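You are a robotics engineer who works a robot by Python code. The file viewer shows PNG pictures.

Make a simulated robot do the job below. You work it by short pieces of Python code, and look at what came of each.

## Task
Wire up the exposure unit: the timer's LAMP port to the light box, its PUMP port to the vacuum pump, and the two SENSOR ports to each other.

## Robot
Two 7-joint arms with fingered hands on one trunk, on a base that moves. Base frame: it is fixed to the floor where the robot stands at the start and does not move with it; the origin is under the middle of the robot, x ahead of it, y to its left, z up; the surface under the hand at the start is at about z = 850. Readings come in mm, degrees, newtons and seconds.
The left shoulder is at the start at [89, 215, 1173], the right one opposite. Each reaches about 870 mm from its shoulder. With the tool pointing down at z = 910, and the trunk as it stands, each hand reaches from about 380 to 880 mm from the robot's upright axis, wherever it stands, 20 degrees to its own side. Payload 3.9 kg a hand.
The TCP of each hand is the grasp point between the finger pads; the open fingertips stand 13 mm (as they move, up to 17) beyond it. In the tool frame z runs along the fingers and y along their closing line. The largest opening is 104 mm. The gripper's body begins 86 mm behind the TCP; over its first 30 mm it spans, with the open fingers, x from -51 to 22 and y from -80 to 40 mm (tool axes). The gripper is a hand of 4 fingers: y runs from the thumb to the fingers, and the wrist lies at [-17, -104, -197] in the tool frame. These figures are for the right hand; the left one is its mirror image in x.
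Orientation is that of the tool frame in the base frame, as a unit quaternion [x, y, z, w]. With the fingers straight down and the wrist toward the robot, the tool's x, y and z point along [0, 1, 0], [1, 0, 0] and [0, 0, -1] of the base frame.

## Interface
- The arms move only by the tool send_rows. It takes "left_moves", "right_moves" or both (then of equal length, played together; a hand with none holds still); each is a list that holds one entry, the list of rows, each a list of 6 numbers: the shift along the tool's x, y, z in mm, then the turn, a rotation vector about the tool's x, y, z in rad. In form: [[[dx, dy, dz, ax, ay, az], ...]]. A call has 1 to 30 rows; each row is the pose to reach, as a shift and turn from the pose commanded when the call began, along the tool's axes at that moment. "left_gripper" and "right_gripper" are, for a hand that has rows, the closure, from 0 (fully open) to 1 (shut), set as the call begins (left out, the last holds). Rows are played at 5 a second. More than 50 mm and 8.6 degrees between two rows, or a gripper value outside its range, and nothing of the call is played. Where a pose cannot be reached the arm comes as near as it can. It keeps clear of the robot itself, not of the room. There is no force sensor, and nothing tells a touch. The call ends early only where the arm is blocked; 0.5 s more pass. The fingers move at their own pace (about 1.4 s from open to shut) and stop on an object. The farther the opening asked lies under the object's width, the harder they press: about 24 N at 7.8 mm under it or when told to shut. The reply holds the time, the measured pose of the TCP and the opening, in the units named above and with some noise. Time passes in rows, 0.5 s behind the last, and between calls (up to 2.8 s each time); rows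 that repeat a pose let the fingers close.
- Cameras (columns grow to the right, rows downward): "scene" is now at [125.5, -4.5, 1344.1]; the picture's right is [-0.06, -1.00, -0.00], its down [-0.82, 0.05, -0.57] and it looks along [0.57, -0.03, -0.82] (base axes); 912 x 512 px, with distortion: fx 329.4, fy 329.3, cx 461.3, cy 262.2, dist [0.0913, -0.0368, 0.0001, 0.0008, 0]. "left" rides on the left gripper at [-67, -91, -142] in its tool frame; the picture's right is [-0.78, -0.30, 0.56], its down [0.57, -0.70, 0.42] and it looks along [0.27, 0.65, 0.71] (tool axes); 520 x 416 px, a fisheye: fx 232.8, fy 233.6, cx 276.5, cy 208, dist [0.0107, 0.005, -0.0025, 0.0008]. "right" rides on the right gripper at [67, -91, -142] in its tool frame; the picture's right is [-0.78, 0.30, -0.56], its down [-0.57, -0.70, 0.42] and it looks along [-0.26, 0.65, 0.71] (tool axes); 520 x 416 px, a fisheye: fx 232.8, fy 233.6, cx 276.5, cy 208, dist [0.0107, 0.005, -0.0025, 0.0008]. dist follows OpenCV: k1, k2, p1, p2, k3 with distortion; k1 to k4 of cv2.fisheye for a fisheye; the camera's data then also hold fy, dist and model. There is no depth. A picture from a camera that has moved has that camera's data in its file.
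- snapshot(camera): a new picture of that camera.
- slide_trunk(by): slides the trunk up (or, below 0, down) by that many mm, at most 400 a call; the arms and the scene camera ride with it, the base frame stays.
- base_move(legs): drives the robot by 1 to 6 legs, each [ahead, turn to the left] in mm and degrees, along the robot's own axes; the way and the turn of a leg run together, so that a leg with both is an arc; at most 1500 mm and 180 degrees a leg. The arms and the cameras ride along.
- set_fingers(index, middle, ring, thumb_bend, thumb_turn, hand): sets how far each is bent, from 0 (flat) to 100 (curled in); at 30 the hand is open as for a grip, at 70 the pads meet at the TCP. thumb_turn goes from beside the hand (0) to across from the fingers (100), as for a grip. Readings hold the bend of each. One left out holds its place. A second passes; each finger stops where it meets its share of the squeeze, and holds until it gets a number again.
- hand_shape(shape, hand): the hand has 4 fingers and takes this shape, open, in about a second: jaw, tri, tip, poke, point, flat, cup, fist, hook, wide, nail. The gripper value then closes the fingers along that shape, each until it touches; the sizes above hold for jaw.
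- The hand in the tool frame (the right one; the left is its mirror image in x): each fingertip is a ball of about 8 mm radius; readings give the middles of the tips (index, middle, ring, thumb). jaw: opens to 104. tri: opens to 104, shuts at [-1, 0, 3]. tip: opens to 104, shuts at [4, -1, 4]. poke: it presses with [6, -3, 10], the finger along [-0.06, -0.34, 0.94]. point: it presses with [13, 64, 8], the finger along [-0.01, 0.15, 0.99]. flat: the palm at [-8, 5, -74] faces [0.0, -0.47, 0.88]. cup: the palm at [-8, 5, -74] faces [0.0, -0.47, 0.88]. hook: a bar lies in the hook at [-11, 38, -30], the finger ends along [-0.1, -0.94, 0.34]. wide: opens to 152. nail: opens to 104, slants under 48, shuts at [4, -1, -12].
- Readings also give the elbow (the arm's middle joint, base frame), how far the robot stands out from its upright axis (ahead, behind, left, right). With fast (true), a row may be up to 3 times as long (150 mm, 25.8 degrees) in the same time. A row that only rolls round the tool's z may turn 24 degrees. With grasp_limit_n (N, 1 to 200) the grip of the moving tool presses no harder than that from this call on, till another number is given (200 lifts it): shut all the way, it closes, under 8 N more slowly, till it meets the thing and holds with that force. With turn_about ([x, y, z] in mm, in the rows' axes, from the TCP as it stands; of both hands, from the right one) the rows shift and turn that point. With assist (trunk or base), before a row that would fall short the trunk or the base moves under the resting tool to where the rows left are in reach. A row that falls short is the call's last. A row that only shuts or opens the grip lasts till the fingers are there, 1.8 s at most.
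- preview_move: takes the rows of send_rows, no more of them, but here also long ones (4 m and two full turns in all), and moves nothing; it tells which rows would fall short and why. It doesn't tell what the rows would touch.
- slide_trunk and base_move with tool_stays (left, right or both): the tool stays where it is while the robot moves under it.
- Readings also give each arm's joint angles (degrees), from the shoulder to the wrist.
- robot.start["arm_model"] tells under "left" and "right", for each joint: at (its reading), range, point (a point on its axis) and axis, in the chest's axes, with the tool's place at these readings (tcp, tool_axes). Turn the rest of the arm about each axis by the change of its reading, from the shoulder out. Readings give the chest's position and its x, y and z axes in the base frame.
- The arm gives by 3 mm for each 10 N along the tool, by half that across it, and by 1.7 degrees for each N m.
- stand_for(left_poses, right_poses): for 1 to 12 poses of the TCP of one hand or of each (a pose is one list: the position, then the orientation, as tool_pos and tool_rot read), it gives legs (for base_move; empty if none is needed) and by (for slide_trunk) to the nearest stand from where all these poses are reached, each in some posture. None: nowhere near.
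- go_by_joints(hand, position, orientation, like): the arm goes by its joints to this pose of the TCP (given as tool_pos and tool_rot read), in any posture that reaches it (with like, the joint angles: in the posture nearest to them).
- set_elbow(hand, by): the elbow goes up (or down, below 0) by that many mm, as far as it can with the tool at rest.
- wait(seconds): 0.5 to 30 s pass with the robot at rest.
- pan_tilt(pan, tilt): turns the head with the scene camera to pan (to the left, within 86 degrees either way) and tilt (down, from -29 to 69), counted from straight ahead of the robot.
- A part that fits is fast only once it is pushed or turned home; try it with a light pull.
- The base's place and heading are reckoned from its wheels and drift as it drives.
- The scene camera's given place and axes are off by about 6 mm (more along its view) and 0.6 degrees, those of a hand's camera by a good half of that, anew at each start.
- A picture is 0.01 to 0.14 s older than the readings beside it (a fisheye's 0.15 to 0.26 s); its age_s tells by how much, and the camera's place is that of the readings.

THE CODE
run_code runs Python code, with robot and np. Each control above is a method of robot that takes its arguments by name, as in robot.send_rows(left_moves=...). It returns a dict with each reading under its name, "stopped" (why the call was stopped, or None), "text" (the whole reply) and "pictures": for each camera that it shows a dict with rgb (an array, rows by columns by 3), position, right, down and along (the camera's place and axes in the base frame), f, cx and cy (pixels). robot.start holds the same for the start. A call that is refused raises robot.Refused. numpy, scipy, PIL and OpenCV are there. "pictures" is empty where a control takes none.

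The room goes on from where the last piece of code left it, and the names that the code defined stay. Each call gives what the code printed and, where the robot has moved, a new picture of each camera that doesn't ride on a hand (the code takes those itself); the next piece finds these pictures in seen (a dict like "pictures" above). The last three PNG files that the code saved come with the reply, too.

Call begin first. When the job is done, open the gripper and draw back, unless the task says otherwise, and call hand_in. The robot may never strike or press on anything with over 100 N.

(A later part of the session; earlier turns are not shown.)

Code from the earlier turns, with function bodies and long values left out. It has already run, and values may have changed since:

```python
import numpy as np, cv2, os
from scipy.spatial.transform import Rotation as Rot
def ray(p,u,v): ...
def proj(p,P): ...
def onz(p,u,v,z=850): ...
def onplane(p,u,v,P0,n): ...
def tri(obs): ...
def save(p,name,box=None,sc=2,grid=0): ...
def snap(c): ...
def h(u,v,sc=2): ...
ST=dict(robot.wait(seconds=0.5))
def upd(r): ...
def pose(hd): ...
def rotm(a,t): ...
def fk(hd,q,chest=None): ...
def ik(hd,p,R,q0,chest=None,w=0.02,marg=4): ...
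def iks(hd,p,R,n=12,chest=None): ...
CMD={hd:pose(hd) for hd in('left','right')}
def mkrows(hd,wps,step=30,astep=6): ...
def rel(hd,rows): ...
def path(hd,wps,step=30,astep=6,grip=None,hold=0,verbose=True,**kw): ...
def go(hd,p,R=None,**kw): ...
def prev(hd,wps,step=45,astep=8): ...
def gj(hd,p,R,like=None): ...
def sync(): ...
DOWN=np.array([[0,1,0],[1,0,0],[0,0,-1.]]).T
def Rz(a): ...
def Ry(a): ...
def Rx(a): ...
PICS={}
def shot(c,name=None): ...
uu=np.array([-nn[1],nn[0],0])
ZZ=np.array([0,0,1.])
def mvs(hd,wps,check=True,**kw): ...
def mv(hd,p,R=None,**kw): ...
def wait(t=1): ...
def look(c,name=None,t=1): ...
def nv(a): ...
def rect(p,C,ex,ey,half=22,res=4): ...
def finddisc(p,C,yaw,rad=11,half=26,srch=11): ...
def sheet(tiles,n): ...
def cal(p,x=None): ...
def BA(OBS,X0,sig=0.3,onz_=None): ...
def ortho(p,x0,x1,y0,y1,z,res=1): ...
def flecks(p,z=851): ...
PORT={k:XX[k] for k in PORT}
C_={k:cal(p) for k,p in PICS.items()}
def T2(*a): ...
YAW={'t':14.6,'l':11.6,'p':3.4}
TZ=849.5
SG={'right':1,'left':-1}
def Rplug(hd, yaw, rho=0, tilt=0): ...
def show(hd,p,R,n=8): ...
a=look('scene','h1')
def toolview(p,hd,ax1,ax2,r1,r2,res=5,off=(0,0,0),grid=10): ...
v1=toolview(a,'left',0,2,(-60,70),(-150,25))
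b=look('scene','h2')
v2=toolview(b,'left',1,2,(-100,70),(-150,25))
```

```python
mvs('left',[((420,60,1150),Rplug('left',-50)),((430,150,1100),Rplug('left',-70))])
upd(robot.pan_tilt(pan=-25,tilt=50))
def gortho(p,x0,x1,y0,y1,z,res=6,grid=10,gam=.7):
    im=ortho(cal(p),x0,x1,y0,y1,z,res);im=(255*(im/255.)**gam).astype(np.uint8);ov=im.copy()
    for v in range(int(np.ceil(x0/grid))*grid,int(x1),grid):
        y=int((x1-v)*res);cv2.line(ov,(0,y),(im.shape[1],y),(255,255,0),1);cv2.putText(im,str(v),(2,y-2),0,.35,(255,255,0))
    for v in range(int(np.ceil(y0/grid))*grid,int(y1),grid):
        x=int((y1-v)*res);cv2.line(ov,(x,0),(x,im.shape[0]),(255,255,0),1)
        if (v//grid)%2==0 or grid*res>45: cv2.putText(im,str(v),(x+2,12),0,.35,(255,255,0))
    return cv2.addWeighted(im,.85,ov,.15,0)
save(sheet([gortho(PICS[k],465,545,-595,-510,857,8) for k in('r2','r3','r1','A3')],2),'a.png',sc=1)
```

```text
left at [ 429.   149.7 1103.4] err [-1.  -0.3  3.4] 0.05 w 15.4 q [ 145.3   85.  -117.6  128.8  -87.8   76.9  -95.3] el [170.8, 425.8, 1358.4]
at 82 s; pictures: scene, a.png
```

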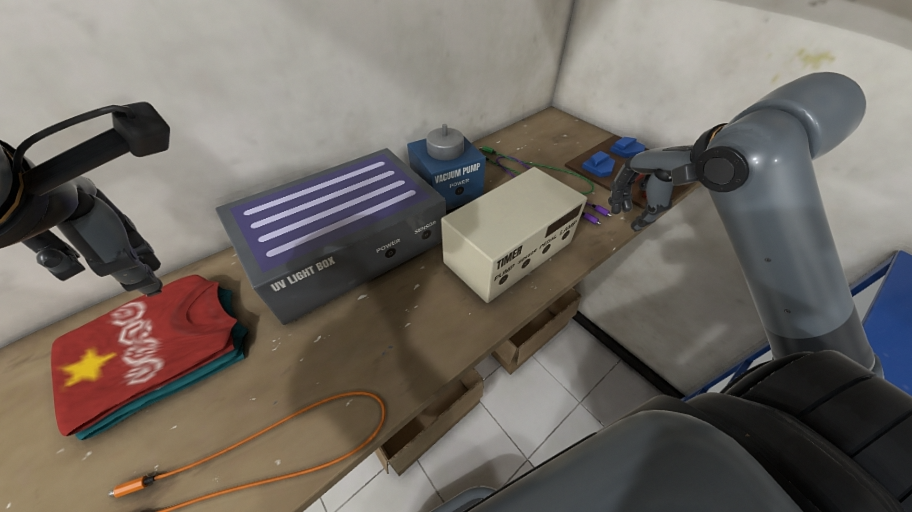

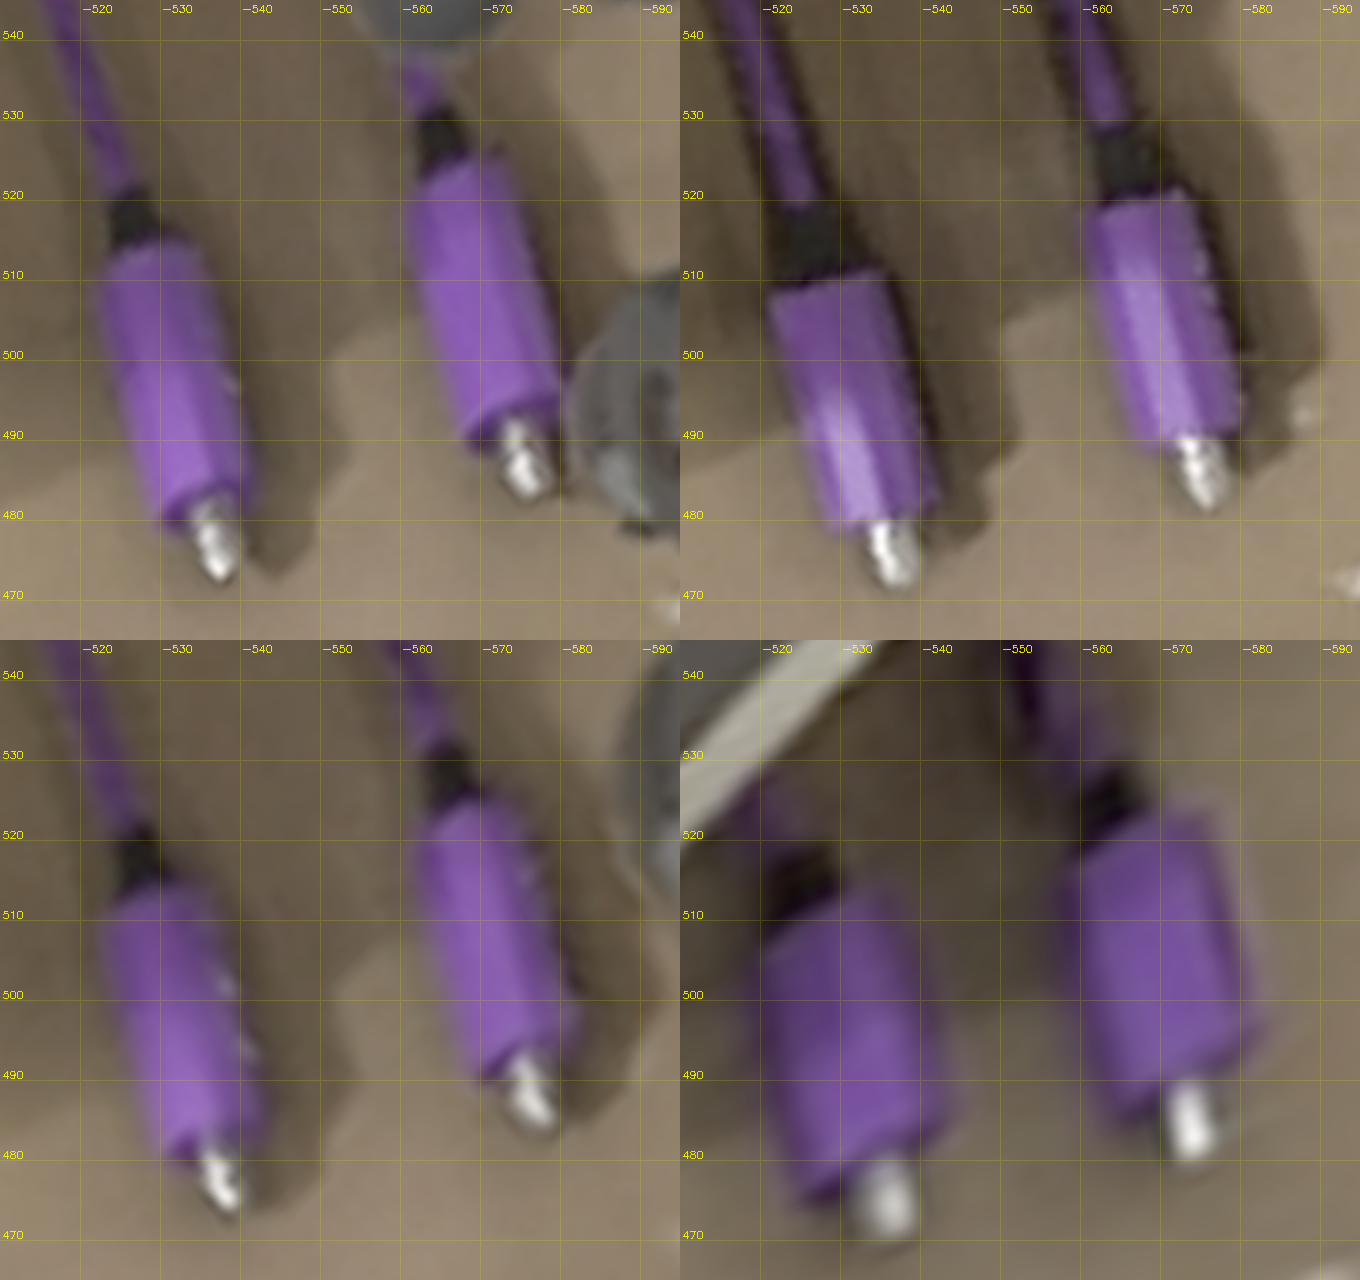

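```python
def grasp_pose(hd,front,yaw,tilt=6,out=17.5,zt=None):
    R=Rplug(hd,yaw,0,tilt);p=np.array([front[0],front[1],TZ+15. if zt is None else zt])-nv(yaw)*(out+0.5)
    return p,R
pg,Rg=grasp_pose('right',(480.5,-534.5),192.3)
mvs('right',[((450,-520,1000),Rplug('right',110)),(pg+[0,0,120],Rplug('right',160)),(pg+[0,0,60],Rg)],grip=0.75)
mv('right',pg+[0,0,25],Rg)
a=look('right','g1');save(a,'a.png',(130,130,400,380),4,10)
print(ST['right_fingertips'])
```

```text
right at [ 499.2 -532.   926.5] err [ 1.1 -1.3  2. ] 0.41 w 25.5 q [  33.6   72.6  -13.    62.7  107.7 -109.6 -106.8] el [202.9, -482.5, 1103.8]
right at [ 497.5 -529.5  888.8] err [-0.6  1.2 -0.7] 0.45 w 25.5 q [  31.4   70.1  -13.7   61.7  105.6 -106.4 -109.1] el [200.3, -480.2, 1089.1]
[[8.6, 19.6, 3.5], [-11.4, 20.3, 4.0], [-30.1, -7.3, -53.8], [0.5, -21.9, 2.7]]
at 89 s; pictures: scene, a.png
```

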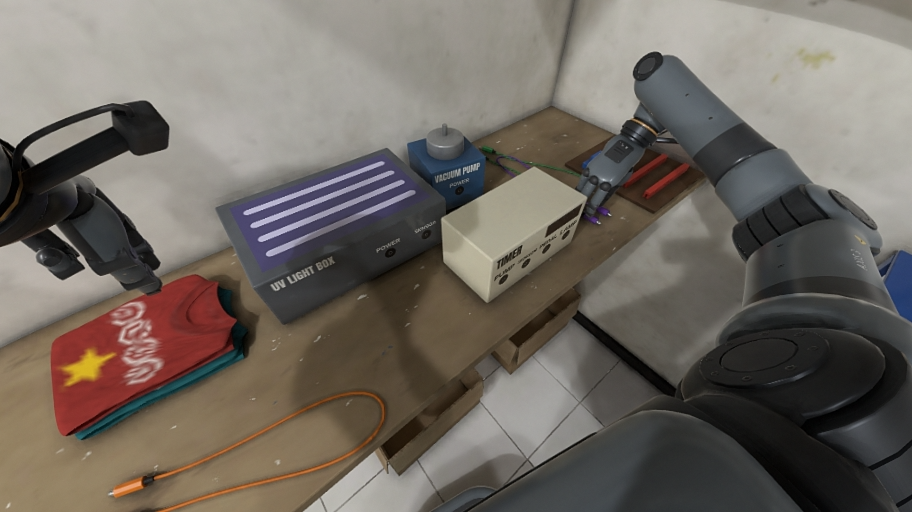

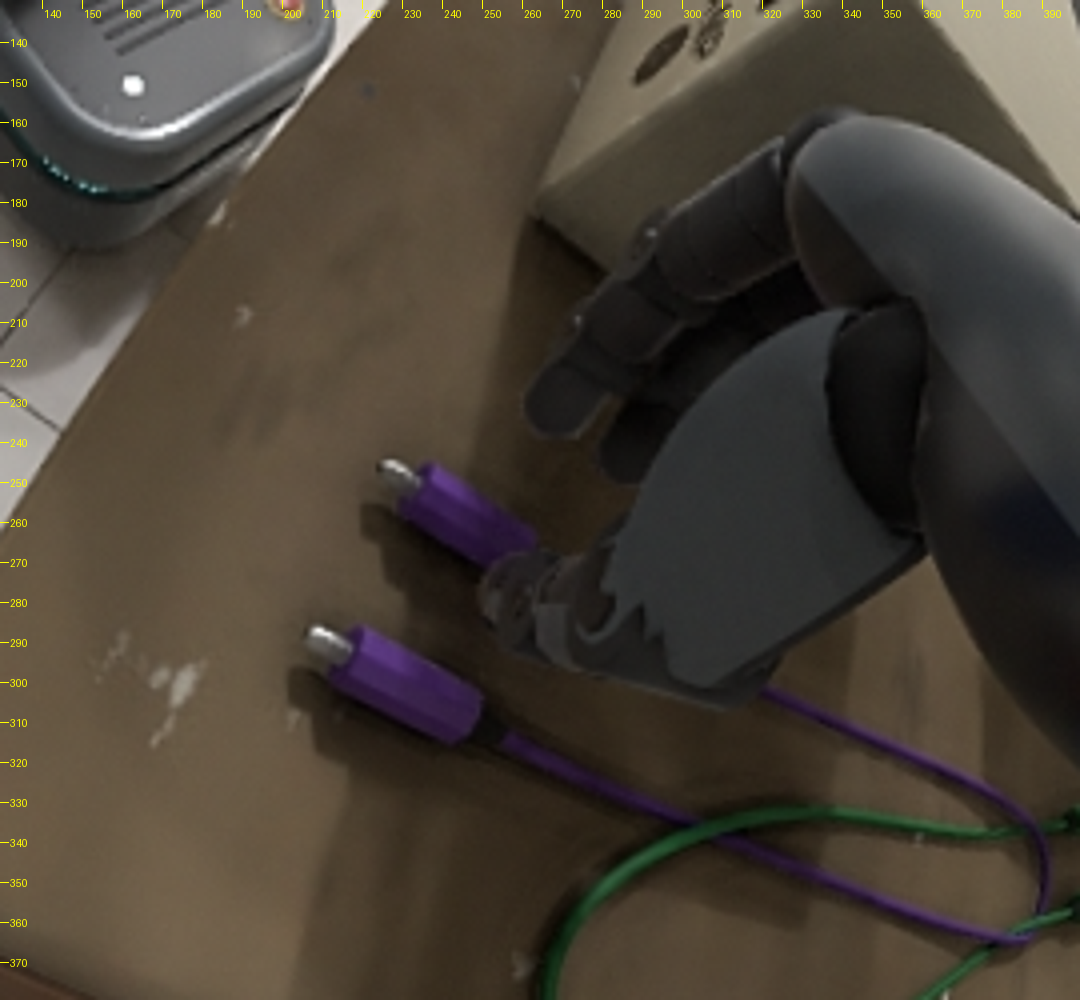

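```python
def plugpts(F,d,L=31,r=6.9):
    d=d/np.linalg.norm(d);a=np.cross(d,[0.1,0.2,1]);a/=np.linalg.norm(a);b=np.cross(d,a);t=np.radians(np.arange(0,361,15))[:,None]
    cir=lambda c,r:c+r*(np.cos(t)*a+np.sin(t)*b)
    return [cir(F,r),cir(F-L*d,r),cir(F+9.5*d,2.75),cir(F,2.75)]
def overlay(p,curves,center=None,half=45,sc=8,gam=.65,col=(0,255,255),dots=()):
    q=cal(p);c=proj(q,center if center is not None else curves[0].mean(0));u0=int(c[0]-half);v0=int(c[1]-half)
    M=np.array([[sc,0,(.5-u0)*sc-.5],[0,sc,(.5-v0)*sc-.5]],float)
    im=cv2.warpAffine(p['rgb'],M,(2*half*sc,2*half*sc),flags=cv2.INTER_CUBIC);im=(255*(im/255.)**gam).astype(np.uint8);ov=im.copy()
    for cu in curves:
        uv=np.atleast_2d(proj(q,cu))@M[:,:2].T+M[:,2];cv2.polylines(ov,[np.round(uv*8).astype(np.int32)],False,col,1,cv2.LINE_AA,3)
    im=cv2.addWeighted(im,.4,ov,.6,0)
    for D in dots:
        uv=proj(q,D)@M[:,:2].T+M[:,2];cv2.circle(im,tuple(int(round(x)) for x in uv),2,(255,0,0),-1)
    for u in range((u0//10+1)*10,u0+2*half,10):
        x=int(u*sc+M[0,2]);cv2.line(im,(x,0),(x,8),(255,255,0));cv2.putText(im,str(u),(x+2,18),0,.35,(255,255,0))
    for v in range((v0//10+1)*10,v0+2*half,10):
        y=int(v*sc+M[1,2]);cv2.line(im,(0,y),(8,y),(255,255,0));cv2.putText(im,str(v),(10,y+4),0,.35,(255,255,0))
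    return im
cu=plugpts(np.array([480.5,-534.5,856.3]),nv(192.3))+plugpts(np.array([490.5,-573.5,856.3]),nv(192))
save(overlay(PICS['g1'],cu,half=60),'a.png',sc=1)
def fine(hd,p,R,n=3,tol=0.35,**kw):
    for i in range(n):
        mv(hd,p,R,check=False,verbose=False,step=8,astep=3,**kw);wait(0.5)
        e=pose(hd)[0]-p;ea=np.degrees(Rot.from_matrix(pose(hd)[1].T@R).magnitude())
        if np.linalg.norm(e)<tol and ea<.25:break
    with np.printoptions(precision=2): print(hd,'fine err',e,round(ea,2),'n',i+1)
fine('right',pg+[0,0,6],Rg)
CMD['right']=pose('right')
for i in range(6):
    go('right',CMD['right'][0]-[0,0,1.5],verbose=False);wait(.5);print(CMD['right'][0][2].round(1),pose('right')[0],ST['right_fingertips'],ST['right_bend'])
a=shot('right','g2');save(overlay(a,cu,half=60),'b.png',sc=1)
```

```text
right fine err [ 0.51 -1.13 -0.5 ] 0.32 n 3
868.5 [ 497.8 -530.4  871.5] [[8.6, 19.6, 3.5], [-11.4, 20.3, 4.0], [-30.1, -7.3, -53.8], [0.5, -21.9, 2.7]] [60.0, 60.0, 95.0, 60.0, 100.0]
867.0 [ 496.7 -531.   869.3] [[8.6, 19.6, 3.5], [-11.4, 20.3, 4.0], [-30.1, -7.3, -53.8], [0.5, -21.9, 2.7]] [60.0, 60.0, 95.0, 60.0, 100.0]
865.5 [ 497.1 -531.4  866.9] [[8.6, 19.6, 3.5], [-11.4, 20.3, 4.0], [-30.1, -7.3, -53.8], [0.5, -21.9, 2.7]] [60.0, 60.0, 95.0, 60.0, 100.0]
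864.0 [ 496.7 -531.2  865.3] [[8.6, 19.6, 3.5], [-11.4, 20.3, 4.0], [-30.1, -7.3, -53.8], [0.5, -21.9, 2.7]] [60.0, 60.0, 95.0, 60.0, 100.0]
862.5 [ 496.3 -531.1  864.6] [[8.6, 19.6, 3.5], [-11.4, 20.3, 4.0], [-30.1, -7.3, -53.8], [0.5, -21.9, 2.7]] [60.0, 60.0, 95.0, 60.0, 100.0]
861.0 [ 496.3 -530.9  864.2] [[9.1, 21.3, 3.8], [-11.4, 20.3, 4.0], [-30.1, -7.3, -53.8], [0.5, -21.9, 2.7]] [60.0, 60.0, 95.0, 59.0, 100.0]
at 98 s; pictures: scene, a.png, b.png
```

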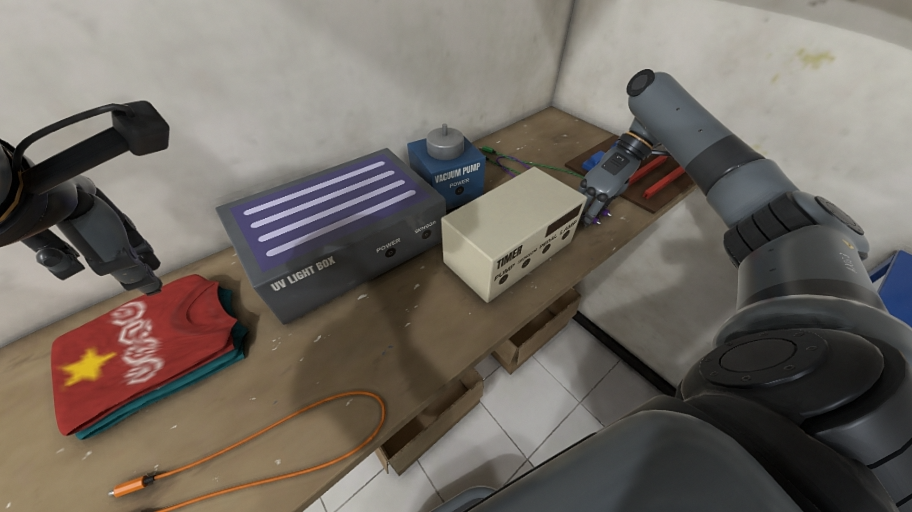

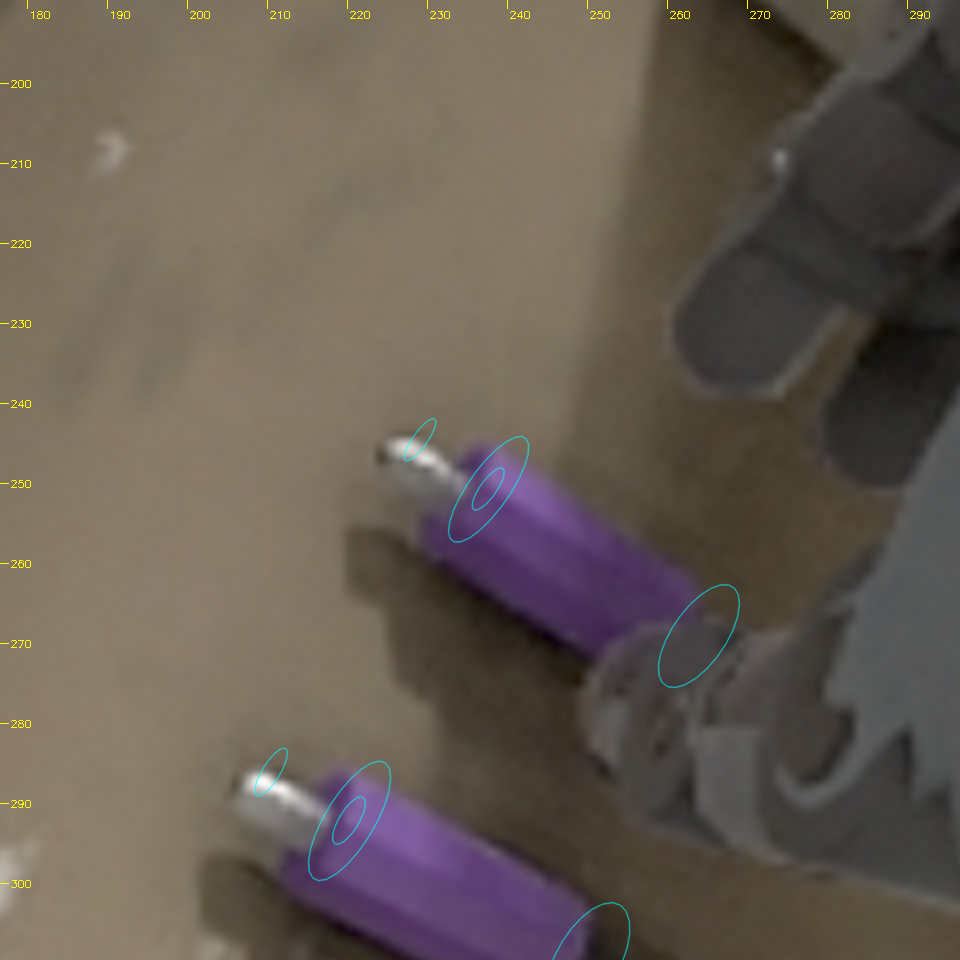

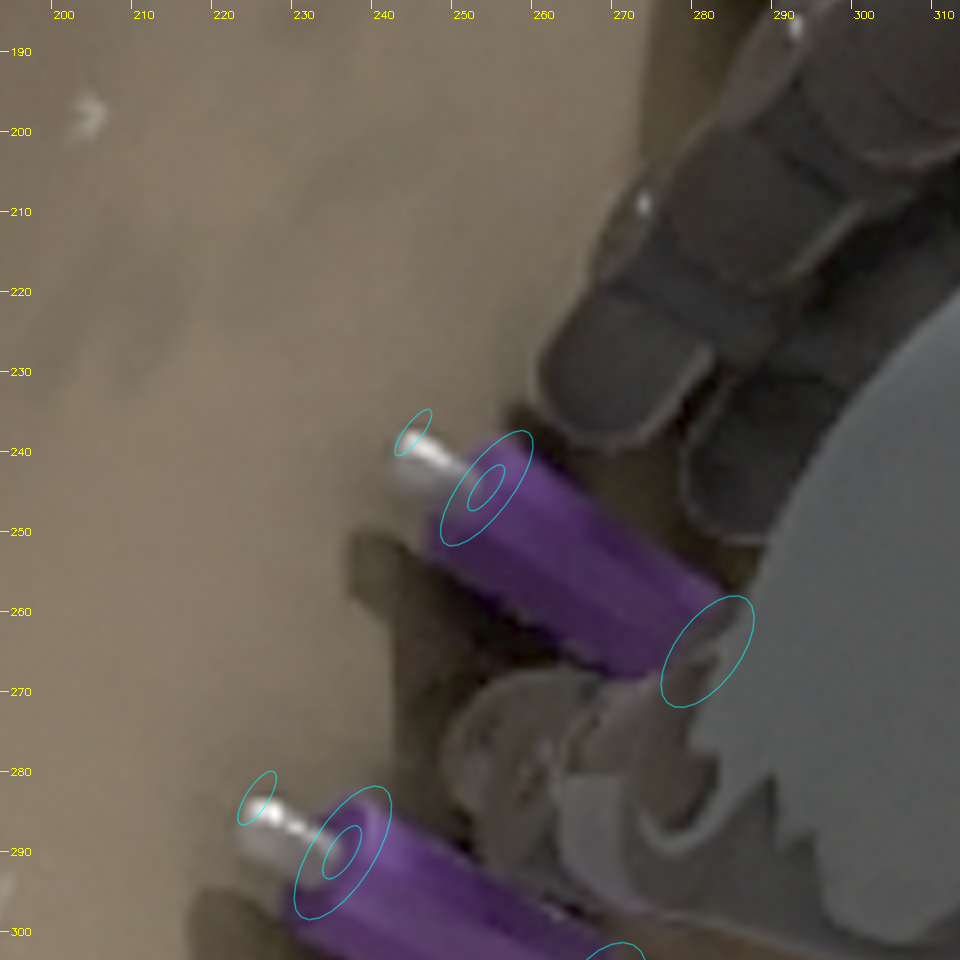

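```python
def st(hd): print(hd,pose(hd)[0],'w',ST[hd+'_gripper_width'],ST[hd+'_fingertips'],ST[hd+'_bend'])
go('right',CMD['right'][0]+[0,0,1.5]-0.7*uu,verbose=False)
go('right',CMD['right'][0],grip=1.0,hold=6,verbose=False);st('right')
a=look('right','g3')
go('right',CMD['right'][0]+[0,0,32],step=8,verbose=False);st('right')
b=look('right','g4')
def inhand(p,hd,F=(17.5,0,7),d=(1,0,0.1)):
    t,R=p['tool'][hd];m=np.array([SG[hd],1,1]);return plugpts(t+R@(m*np.array(F)),R@(m*np.array(d,float)))
save(np.hstack([overlay(x,inhand(x,'right'),half=45) for x in(a,b)]),'a.png',sc=1)
```

```text
right [ 497.3 -533.4  865.4] w 7.1 [[8.1, 10.7, 4.1], [-11.3, 10.1, 2.8], [-30.2, -6.4, -63.1], [-0.2, -11.8, 1.8]] [68.0, 69.0, 100.0, 66.0, 100.0]
right [ 496.4 -533.1  895.8] w 6.2 [[8.1, 10.7, 4.1], [-11.3, 9.2, 3.1], [-30.3, -4.8, -65.3], [-0.2, -11.8, 1.8]] [68.0, 70.0, 100.0, 66.0, 100.0]
at 104 s; pictures: scene, a.png
```

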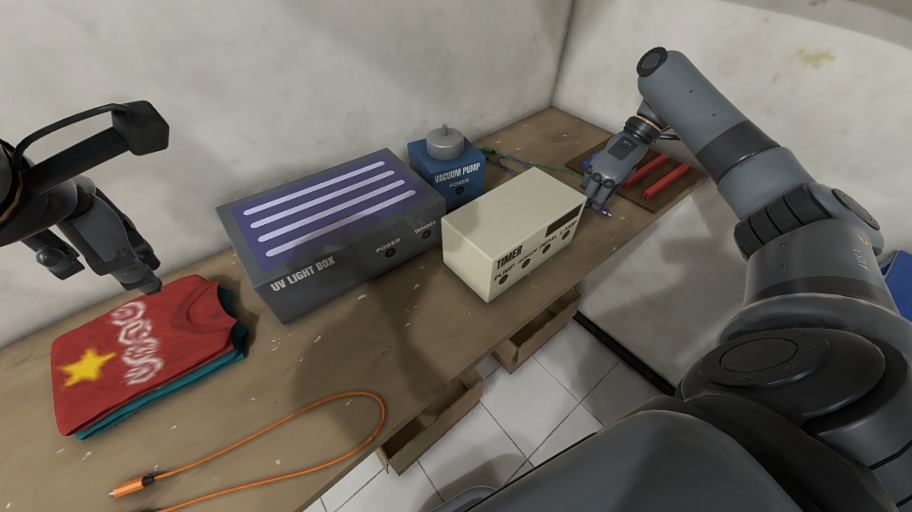

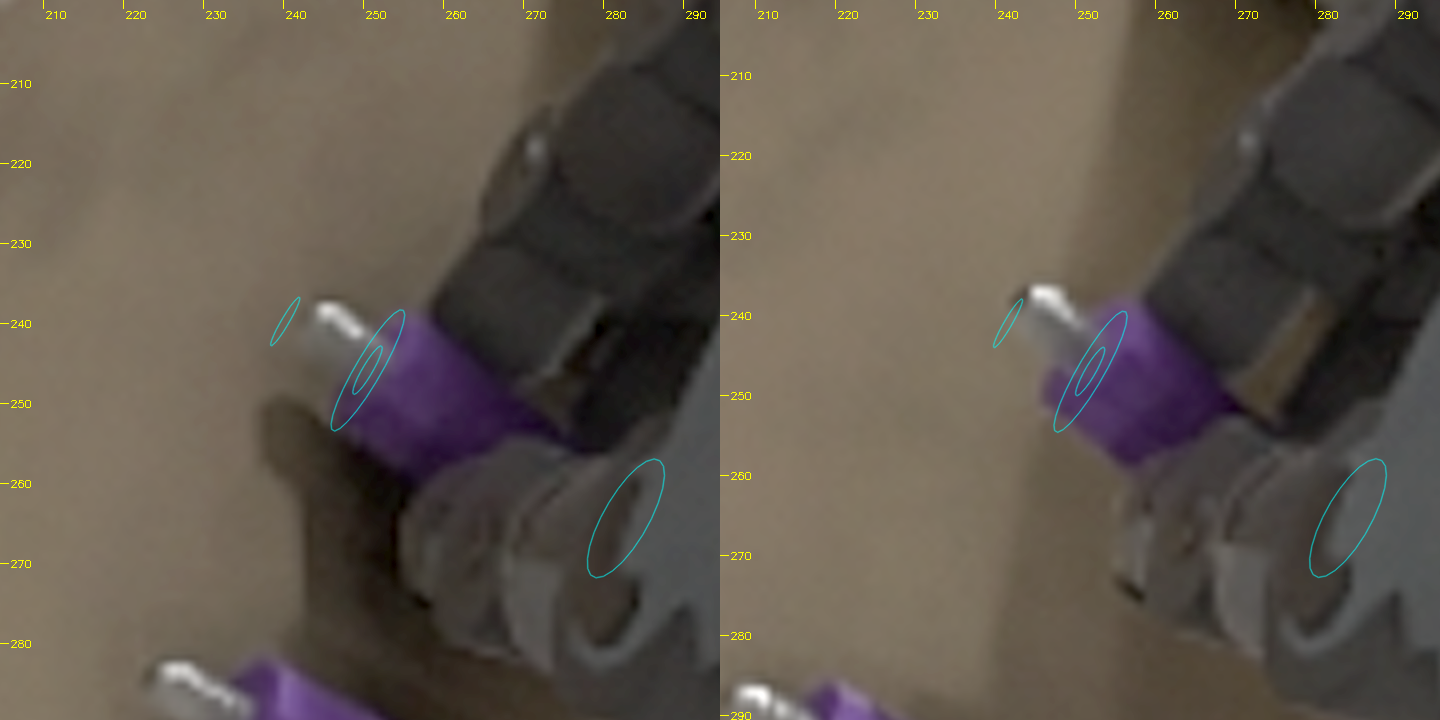

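```python
go('right',CMD['right'][0]-[0,0,31],step=8,verbose=False)
go('right',CMD['right'][0]+[0,0,0.01],grip=0.75,hold=4,verbose=False)
go('right',CMD['right'][0]+[0,0,50],step=10,verbose=False);st('right')
g=look('right','g5')
upd(robot.pan_tilt(pan=0,tilt=15))
upd(robot.hand_shape(shape='nail',hand='left'))
mvs('left',[((420,60,1200),Rplug('left',-40)),((400,-4,1260),Rplug('left',-10))],grip=0.87)
mv('left',(400,-4,1260),Rplug('left',-10,0,0),grip=0.87,hold=4)
b=look('scene','h3');st('left')
v2=toolview(b,'left',1,2,(-70,70),(-110,25),res=6)
mv('left',(400,-4,1260),Rplug('left',-10,0,0),grip=0.77,hold=4)
b=look('scene','h4');st('left')
v3=toolview(b,'left',1,2,(-70,70),(-110,25),res=6)
save(np.hstack([v2,v3]),'a.png',sc=1)
```

```text
right [ 498.3 -533.1  916. ] w 26.4 [[9.2, 20.6, 4.0], [-11.2, 20.7, 3.8], [-30.4, -7.6, -54.4], [-0.1, -22.1, 2.6]] [60.0, 60.0, 95.0, 59.0, 100.0]
left at [ 397.8   -4.7 1258.4] err [-2.2 -0.7 -1.6] 0.48 w 13.5 q [ 156.8   35.5 -116.2   79.   -48.4  115.5  -52.3] el [200.8, 198.1, 1452.8]
left at [ 403.1   -5.  1260. ] err [ 3.1 -1.   0. ] 0.33 w 14.1 q [ 156.4   35.6 -116.1   78.4  -48.6  115.4  -52.6] el [203.8, 203.1, 1451.6]
left [ 403.   -5. 1260.] w 14.1 [[-8.2, 14.3, -12.3], [10.7, -4.0, -45.7], [30.2, -6.8, -53.6], [0.3, -15.4, -14.0]] [73.0, 93.0, 95.0, 50.0, 100.0]
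left at [ 398.3   -2.6 1259. ] err [-1.7  1.4 -1. ] 0.48 w 24.1 q [ 157.5   35.6 -117.4   79.   -47.2  115.2  -52.7] el [198.9, 199.2, 1453.6]
left [ 398.4   -2.6 1258.9] w 24.1 [[-9.4, 19.6, -11.4], [10.7, -4.0, -45.7], [30.2, -6.8, -53.6], [0.1, -20.3, -13.0]] [72.0, 93.0, 95.0, 50.0, 100.0]
at 120 s; pictures: scene, a.png
```

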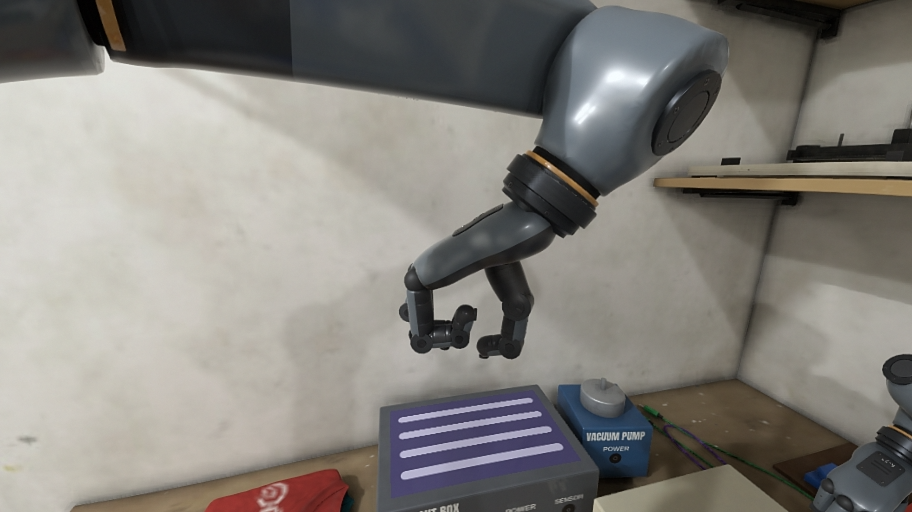

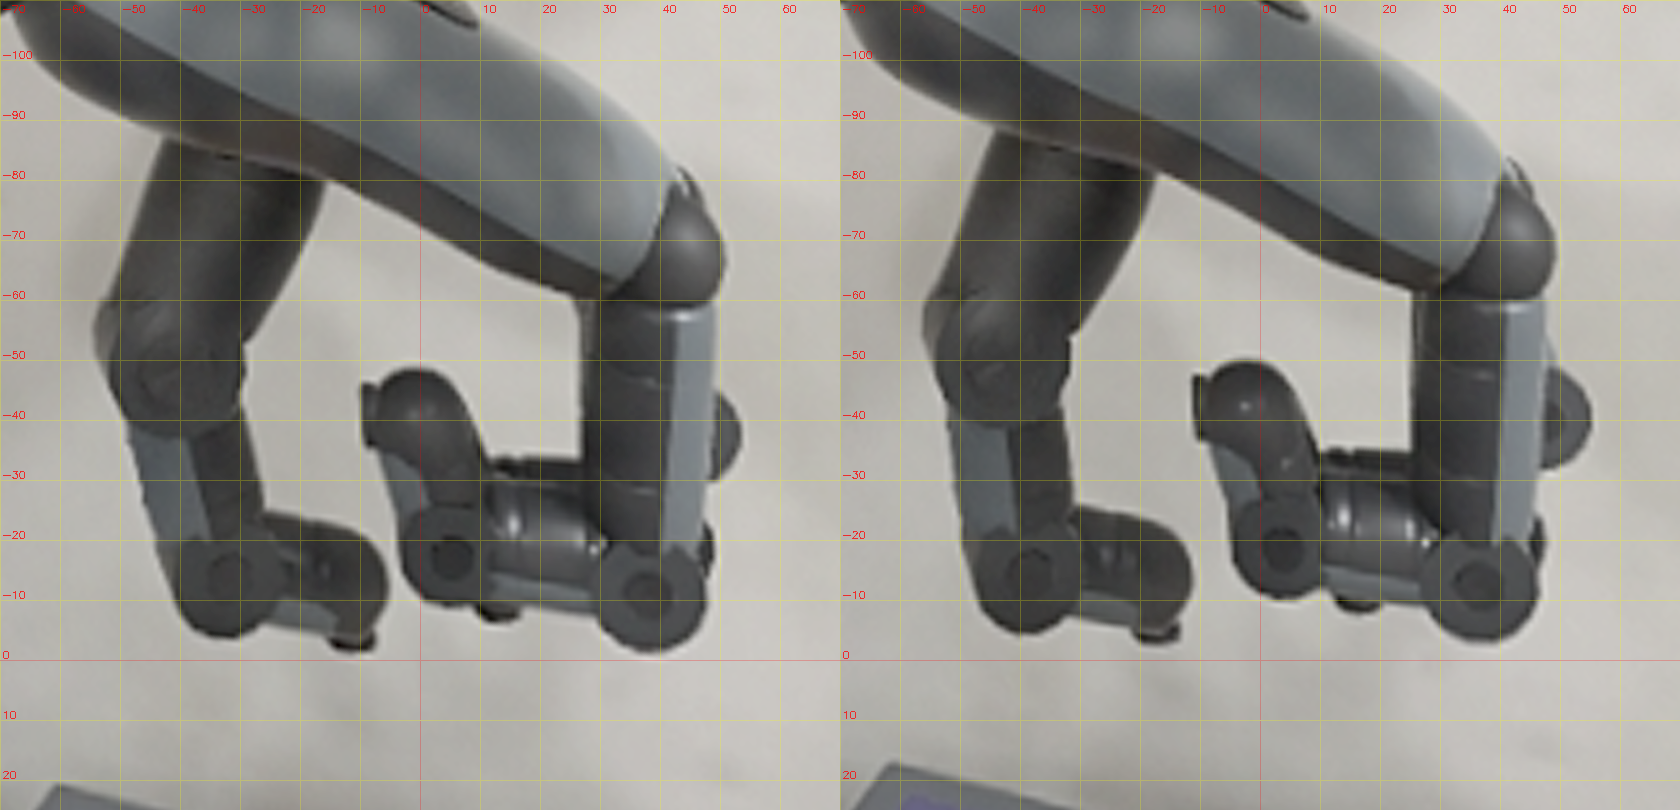

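```python
upd(robot.pan_tilt(pan=-25,tilt=50))
mvs('left',[((420,60,1200),Rplug('left',-40)),((430,150,1100),Rplug('left',-70))])
upd(robot.hand_shape(shape='nail',hand='right'))
mv('right',(500,-530,900),Rplug('right',192),grip=0.77,hold=4);st('right')
g=look('right','g6')
save(np.hstack([gortho(PICS[k],465,545,-595,-510,856,8) for k in('g5','g6')]),'a.png',sc=1)
save(g,'b.png')
```

```text
left at [ 430.8  150.4 1101.9] err [0.8 0.4 1.9] 0.31 w 24.1 q [ 145.2   85.  -117.8  128.8  -88.2   76.6  -95.4] el [170.5, 427.8, 1363.5]
right at [ 500.3 -530.1  898.6] err [ 0.3 -0.1 -1.4] 0.48 w 32.0 q [  39.2   68.4  -19.7   55.   103.9 -111.4 -107.5] el [221.9, -465.9, 1100.6]
right [ 500.3 -530.1  898.6] w 32.0 [[8.7, 18.9, -11.9], [-10.4, -4.5, -45.6], [-30.4, -7.6, -54.4], [0.0, -25.9, -13.2]] [71.0, 93.0, 95.0, 44.0, 100.0]
at 128 s; pictures: scene, a.png, b.png
```

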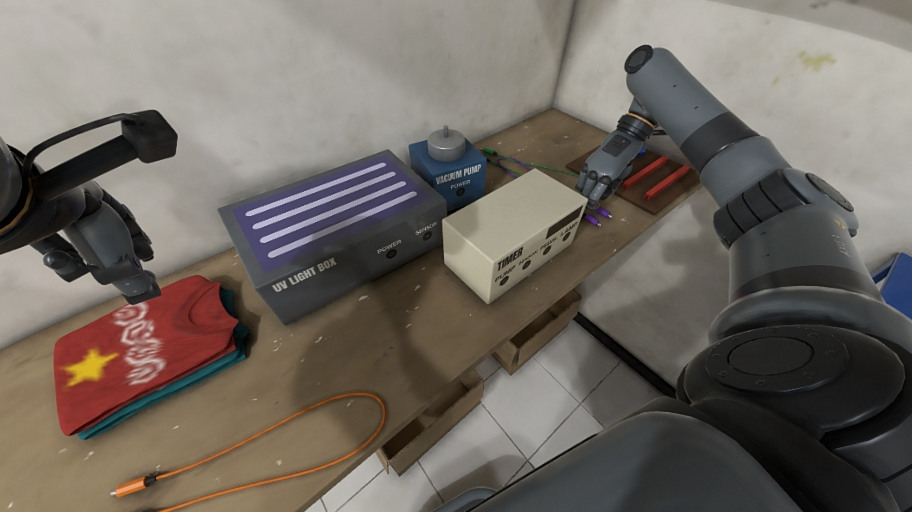

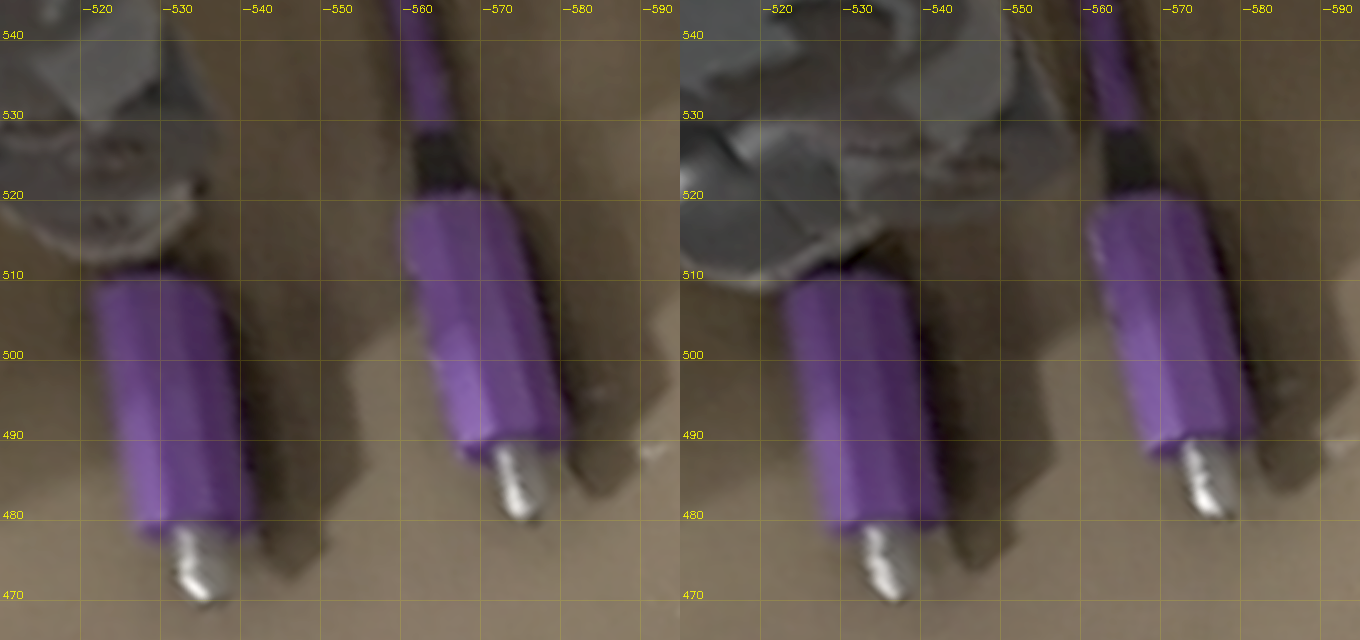

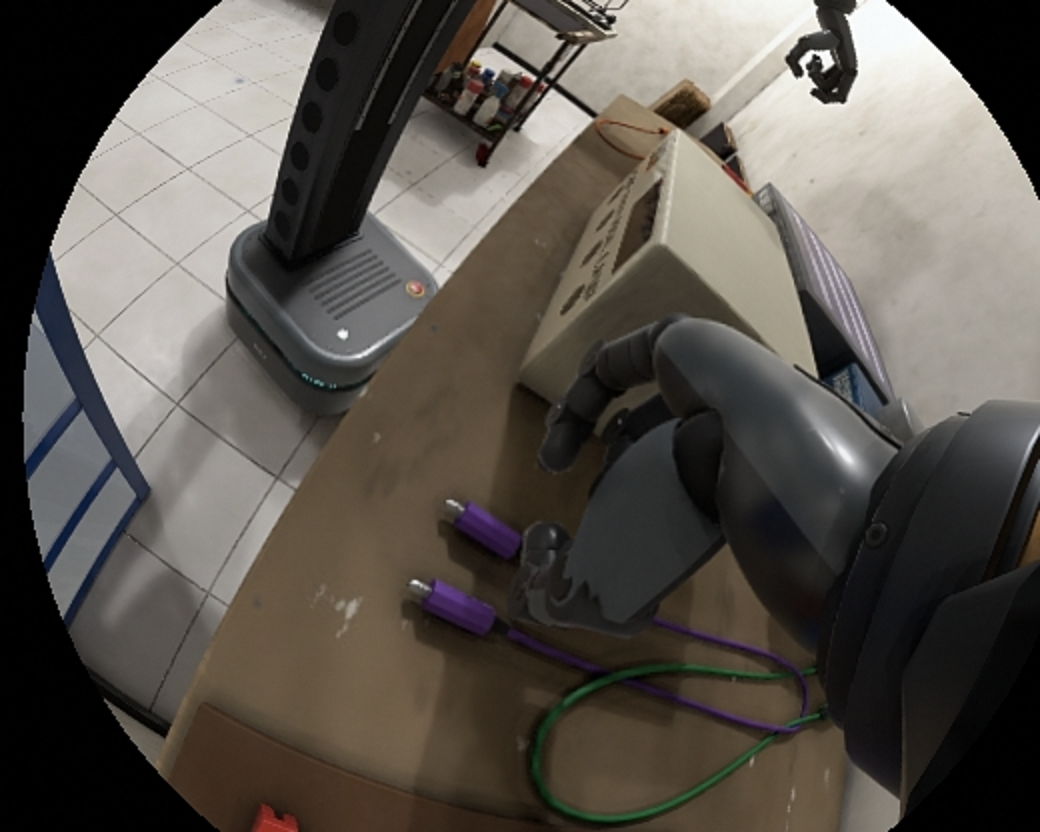

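```python
upd(robot.hand_shape(shape='tri',hand='right'))
def grasp_pose(hd,front,yaw,tilt=1.5,rho=-2.5,out=20.5,zs=None):
    R=Rplug(hd,yaw,rho,tilt);zs=TZ if zs is None else zs
    c=np.array([front[0],front[1],zs+6.7])-nv(yaw)*out
    return c-R@np.array([0,-0.7,7.5]),R
pg,Rg=grasp_pose('right',(479.5,-534.8),187.5);print(pg)
mv('right',pg+[0,0,25],Rg,grip=0.77,hold=4)
fine('right',pg+[0,0,5],Rg);st('right')
CMD['right']=pose('right')
for i in range(6):
    go('right',CMD['right'][0]-[0,0,1.5],verbose=False);wait(.5);print(CMD['right'][0][2].round(1),pose('right')[0],ST['right_fingertips'])
a=shot('right','g7')
save(overlay(a,inhand(a,'right',(20.5,-.7,7.5),(1,0,.03)),half=45),'a.png',sc=1)
```

```text
[ 499.6 -531.8  863.7]
right at [ 498.6 -531.9  887.4] err [-1.  -0.1 -1.3] 0.47 w 26.3 q [  36.4   68.7  -17.6   54.8  105.8 -108.5 -105.8] el [216.6, -470.7, 1096.4]
right fine err [-0.28  0.88  0.98] 0.06 n 3
right [ 499.3 -530.9  869.7] w 23.8 [[8.3, 19.5, 4.0], [-11.2, 19.6, 4.3], [-30.4, -7.6, -54.4], [0.8, -19.8, 2.5]] [61.0, 61.0, 95.0, 62.0, 100.0]
868.2 [ 499.8 -531.7  868.2] [[8.3, 19.5, 4.0], [-11.2, 19.6, 4.3], [-30.4, -7.6, -54.4], [0.8, -19.8, 2.5]]
866.7 [ 499.6 -532.7  866. ] [[8.3, 19.5, 4.0], [-11.2, 19.6, 4.3], [-30.4, -7.6, -54.4], [0.8, -19.8, 2.5]]
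865.2 [ 498.8 -531.9  865.8] [[8.3, 19.5, 4.0], [-11.2, 19.6, 4.3], [-30.4, -7.6, -54.4], [0.8, -19.8, 2.5]]
863.7 [ 499.7 -531.7  863.1] [[8.3, 19.5, 4.0], [-11.2, 19.6, 4.3], [-30.4, -7.6, -54.4], [-0.3, -20.9, 1.8]]
862.2 [ 499.4 -531.8  863.4] [[8.3, 19.5, 4.0], [-11.2, 19.6, 4.3], [-30.4, -7.6, -54.4], [0.2, -20.2, 3.0]]
860.7 [ 499.5 -532.   864.5] [[8.3, 19.5, 4.0], [-11.2, 19.6, 4.3], [-30.4, -7.6, -54.4], [0.2, -20.5, 2.9]]
at 141 s; pictures: scene, a.png
```

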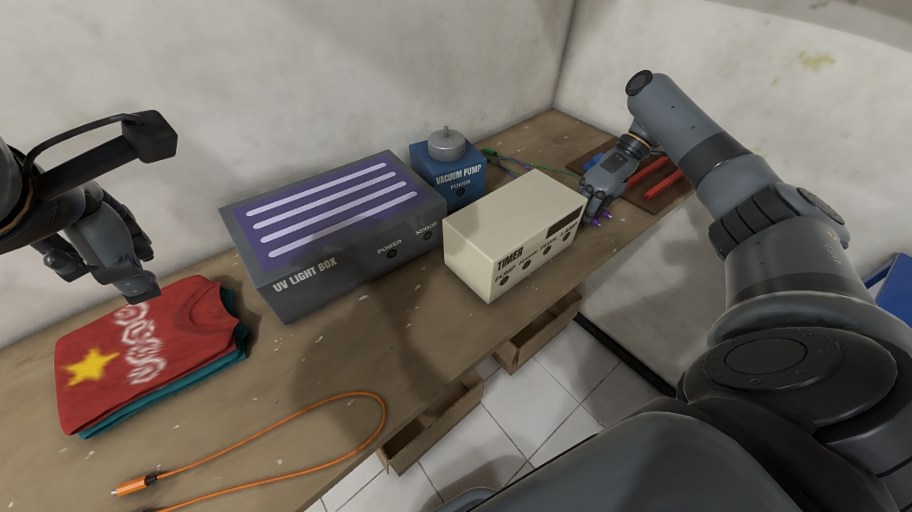

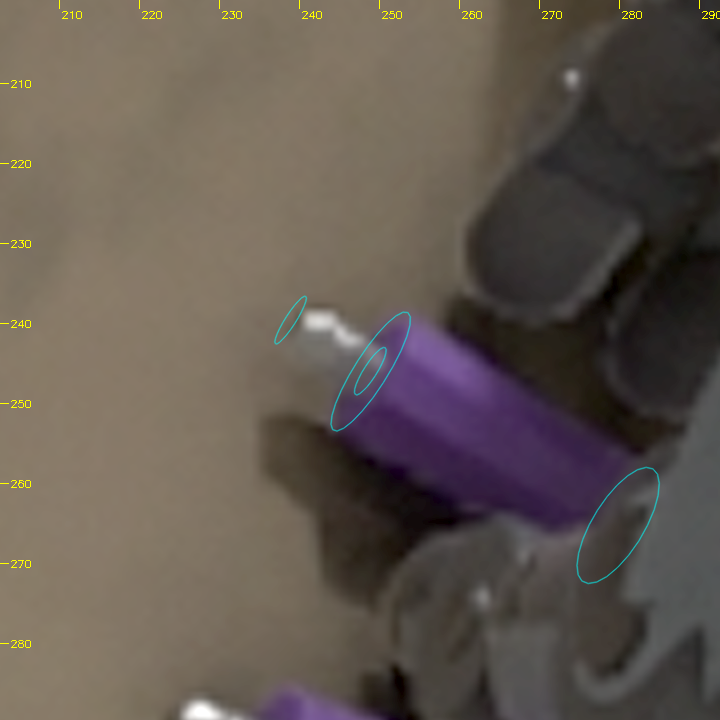

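```python
go('right',CMD['right'][0],grip=1.0,hold=8,verbose=False,grasp_limit_n=10);st('right')
a=look('right','g8')
go('right',CMD['right'][0]+[0,0,30],step=6,verbose=False);st('right')
b=look('right','g9');st('right')
go('right',CMD['right'][0],grip=1.0,hold=6,verbose=False,grasp_limit_n=24);st('right')
c=look('right','g10',t=3);st('right')
save(np.hstack([overlay(x,inhand(x,'right',(20.5,-.7,7.5),(1,0,.03)),half=32) for x in(a,b,c)]),'a.png',sc=1)
```

```text
right [ 498.7 -532.2  864.4] w 5.7 [[8.0, 11.5, 4.3], [-10.9, 9.9, 4.2], [-30.1, -6.1, -63.4], [0.2, -13.1, 3.0]] [68.0, 68.0, 100.0, 68.0, 100.0]
right [ 498.8 -529.6  893.1] w 5.3 [[8.0, 11.5, 4.3], [-10.9, 9.9, 4.2], [-30.3, -5.0, -64.8], [0.0, -12.4, 3.5]] [67.0, 68.0, 100.0, 68.0, 100.0]
right [ 498.6 -530.8  891.3] w 4.9 [[8.0, 11.5, 4.3], [-10.9, 9.9, 4.2], [-30.3, -5.0, -64.8], [0.0, -12.4, 3.5]] [67.0, 68.0, 100.0, 68.0, 100.0]
right [ 498.6 -530.8  891.2] w 4.7 [[8.0, 11.5, 4.3], [-11.7, 8.8, 3.8], [-30.3, -4.2, -63.8], [-1.1, -12.0, 3.1]] [68.0, 69.0, 100.0, 68.0, 100.0]
right [ 498.6 -530.8  891.2] w 4.1 [[8.0, 11.5, 4.3], [-10.2, 9.9, 4.3], [-30.3, -4.2, -63.8], [-1.6, -11.9, 3.2]] [68.0, 69.0, 100.0, 68.0, 100.0]
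at 151 s; pictures: scene, a.png
```

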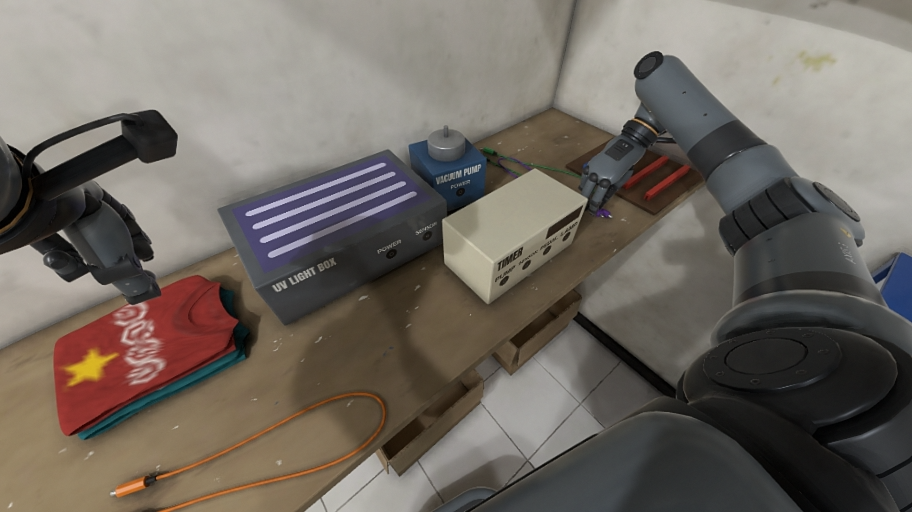

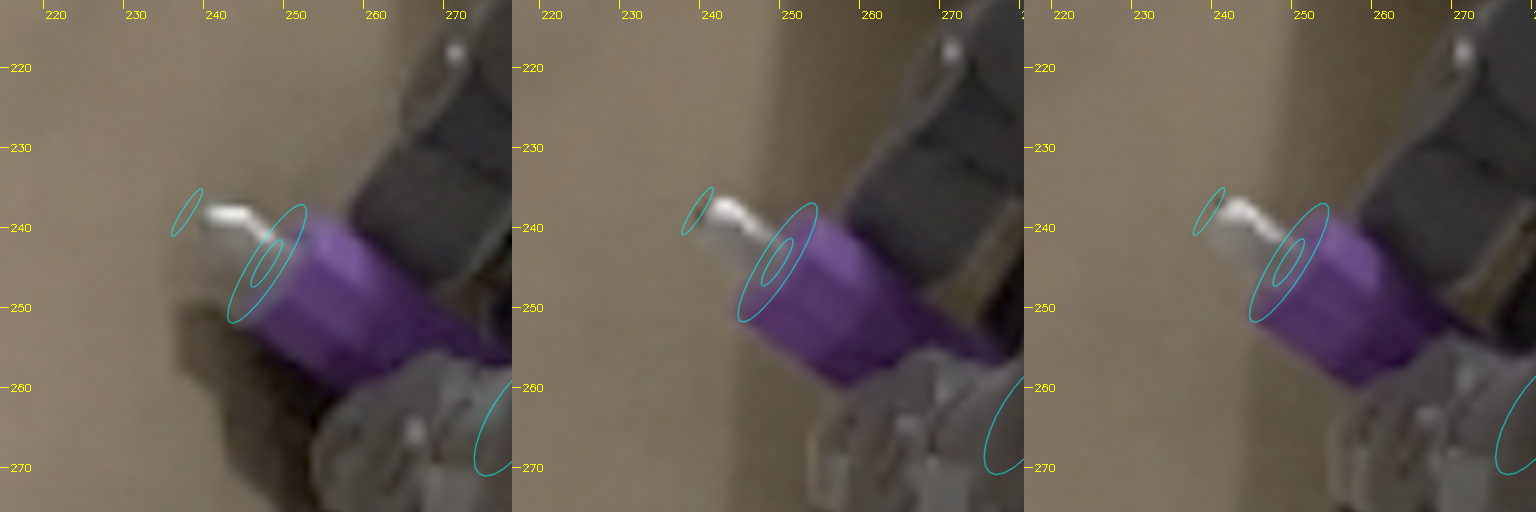

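```python
for k in('g7','g8','g9','g10','r2','r7'):
    p=PICS[k];t,R=p['tool']['right']
    with np.printoptions(precision=3): print(k,R.T@(p['position']-t),R.T@p['along'])
upd(robot.pan_tilt(pan=-32,tilt=38))
mvs('right',[((505,-530,960),Rplug('right',180)),((510,-500,1040),Rplug('right',160))],step=15,astep=4,grip=1.0,grasp_limit_n=12);st('right')
a=look('right','u1');b=shot('scene')
save(a,'a.png');save(b,'b.png',(380,130,680,330),4)
```

```text
g7 [  68.469  -90.577 -142.375] [-0.266  0.649  0.713]
g8 [  66.896  -91.384 -142.693] [-0.264  0.649  0.713]
g9 [  68.086  -91.436 -141.917] [-0.265  0.647  0.715]
g10 [  68.083  -91.431 -142.016] [-0.265  0.647  0.715]
r2 [  65.289  -91.761 -140.9  ] [-0.266  0.65   0.712]
r7 [  66.016  -92.473 -144.721] [-0.265  0.647  0.715]
right at [ 511.7 -498.6 1040.4] err [1.7 1.4 0.4] 0.44 w 4.7 q [ 31.2  84.1  -7.2  76.5 116.9 -97.8 -64.5] el [166.0, -502.7, 1154.5]
right [ 511.7 -498.6 1040.4] w 4.7 [[7.7, 9.9, 4.5], [-11.3, 8.7, 3.7], [-29.6, -3.8, -64.6], [0.4, -14.0, 3.4]] [69.0, 70.0, 100.0, 70.0, 100.0]
at 156 s; pictures: scene, a.png, b.png
```

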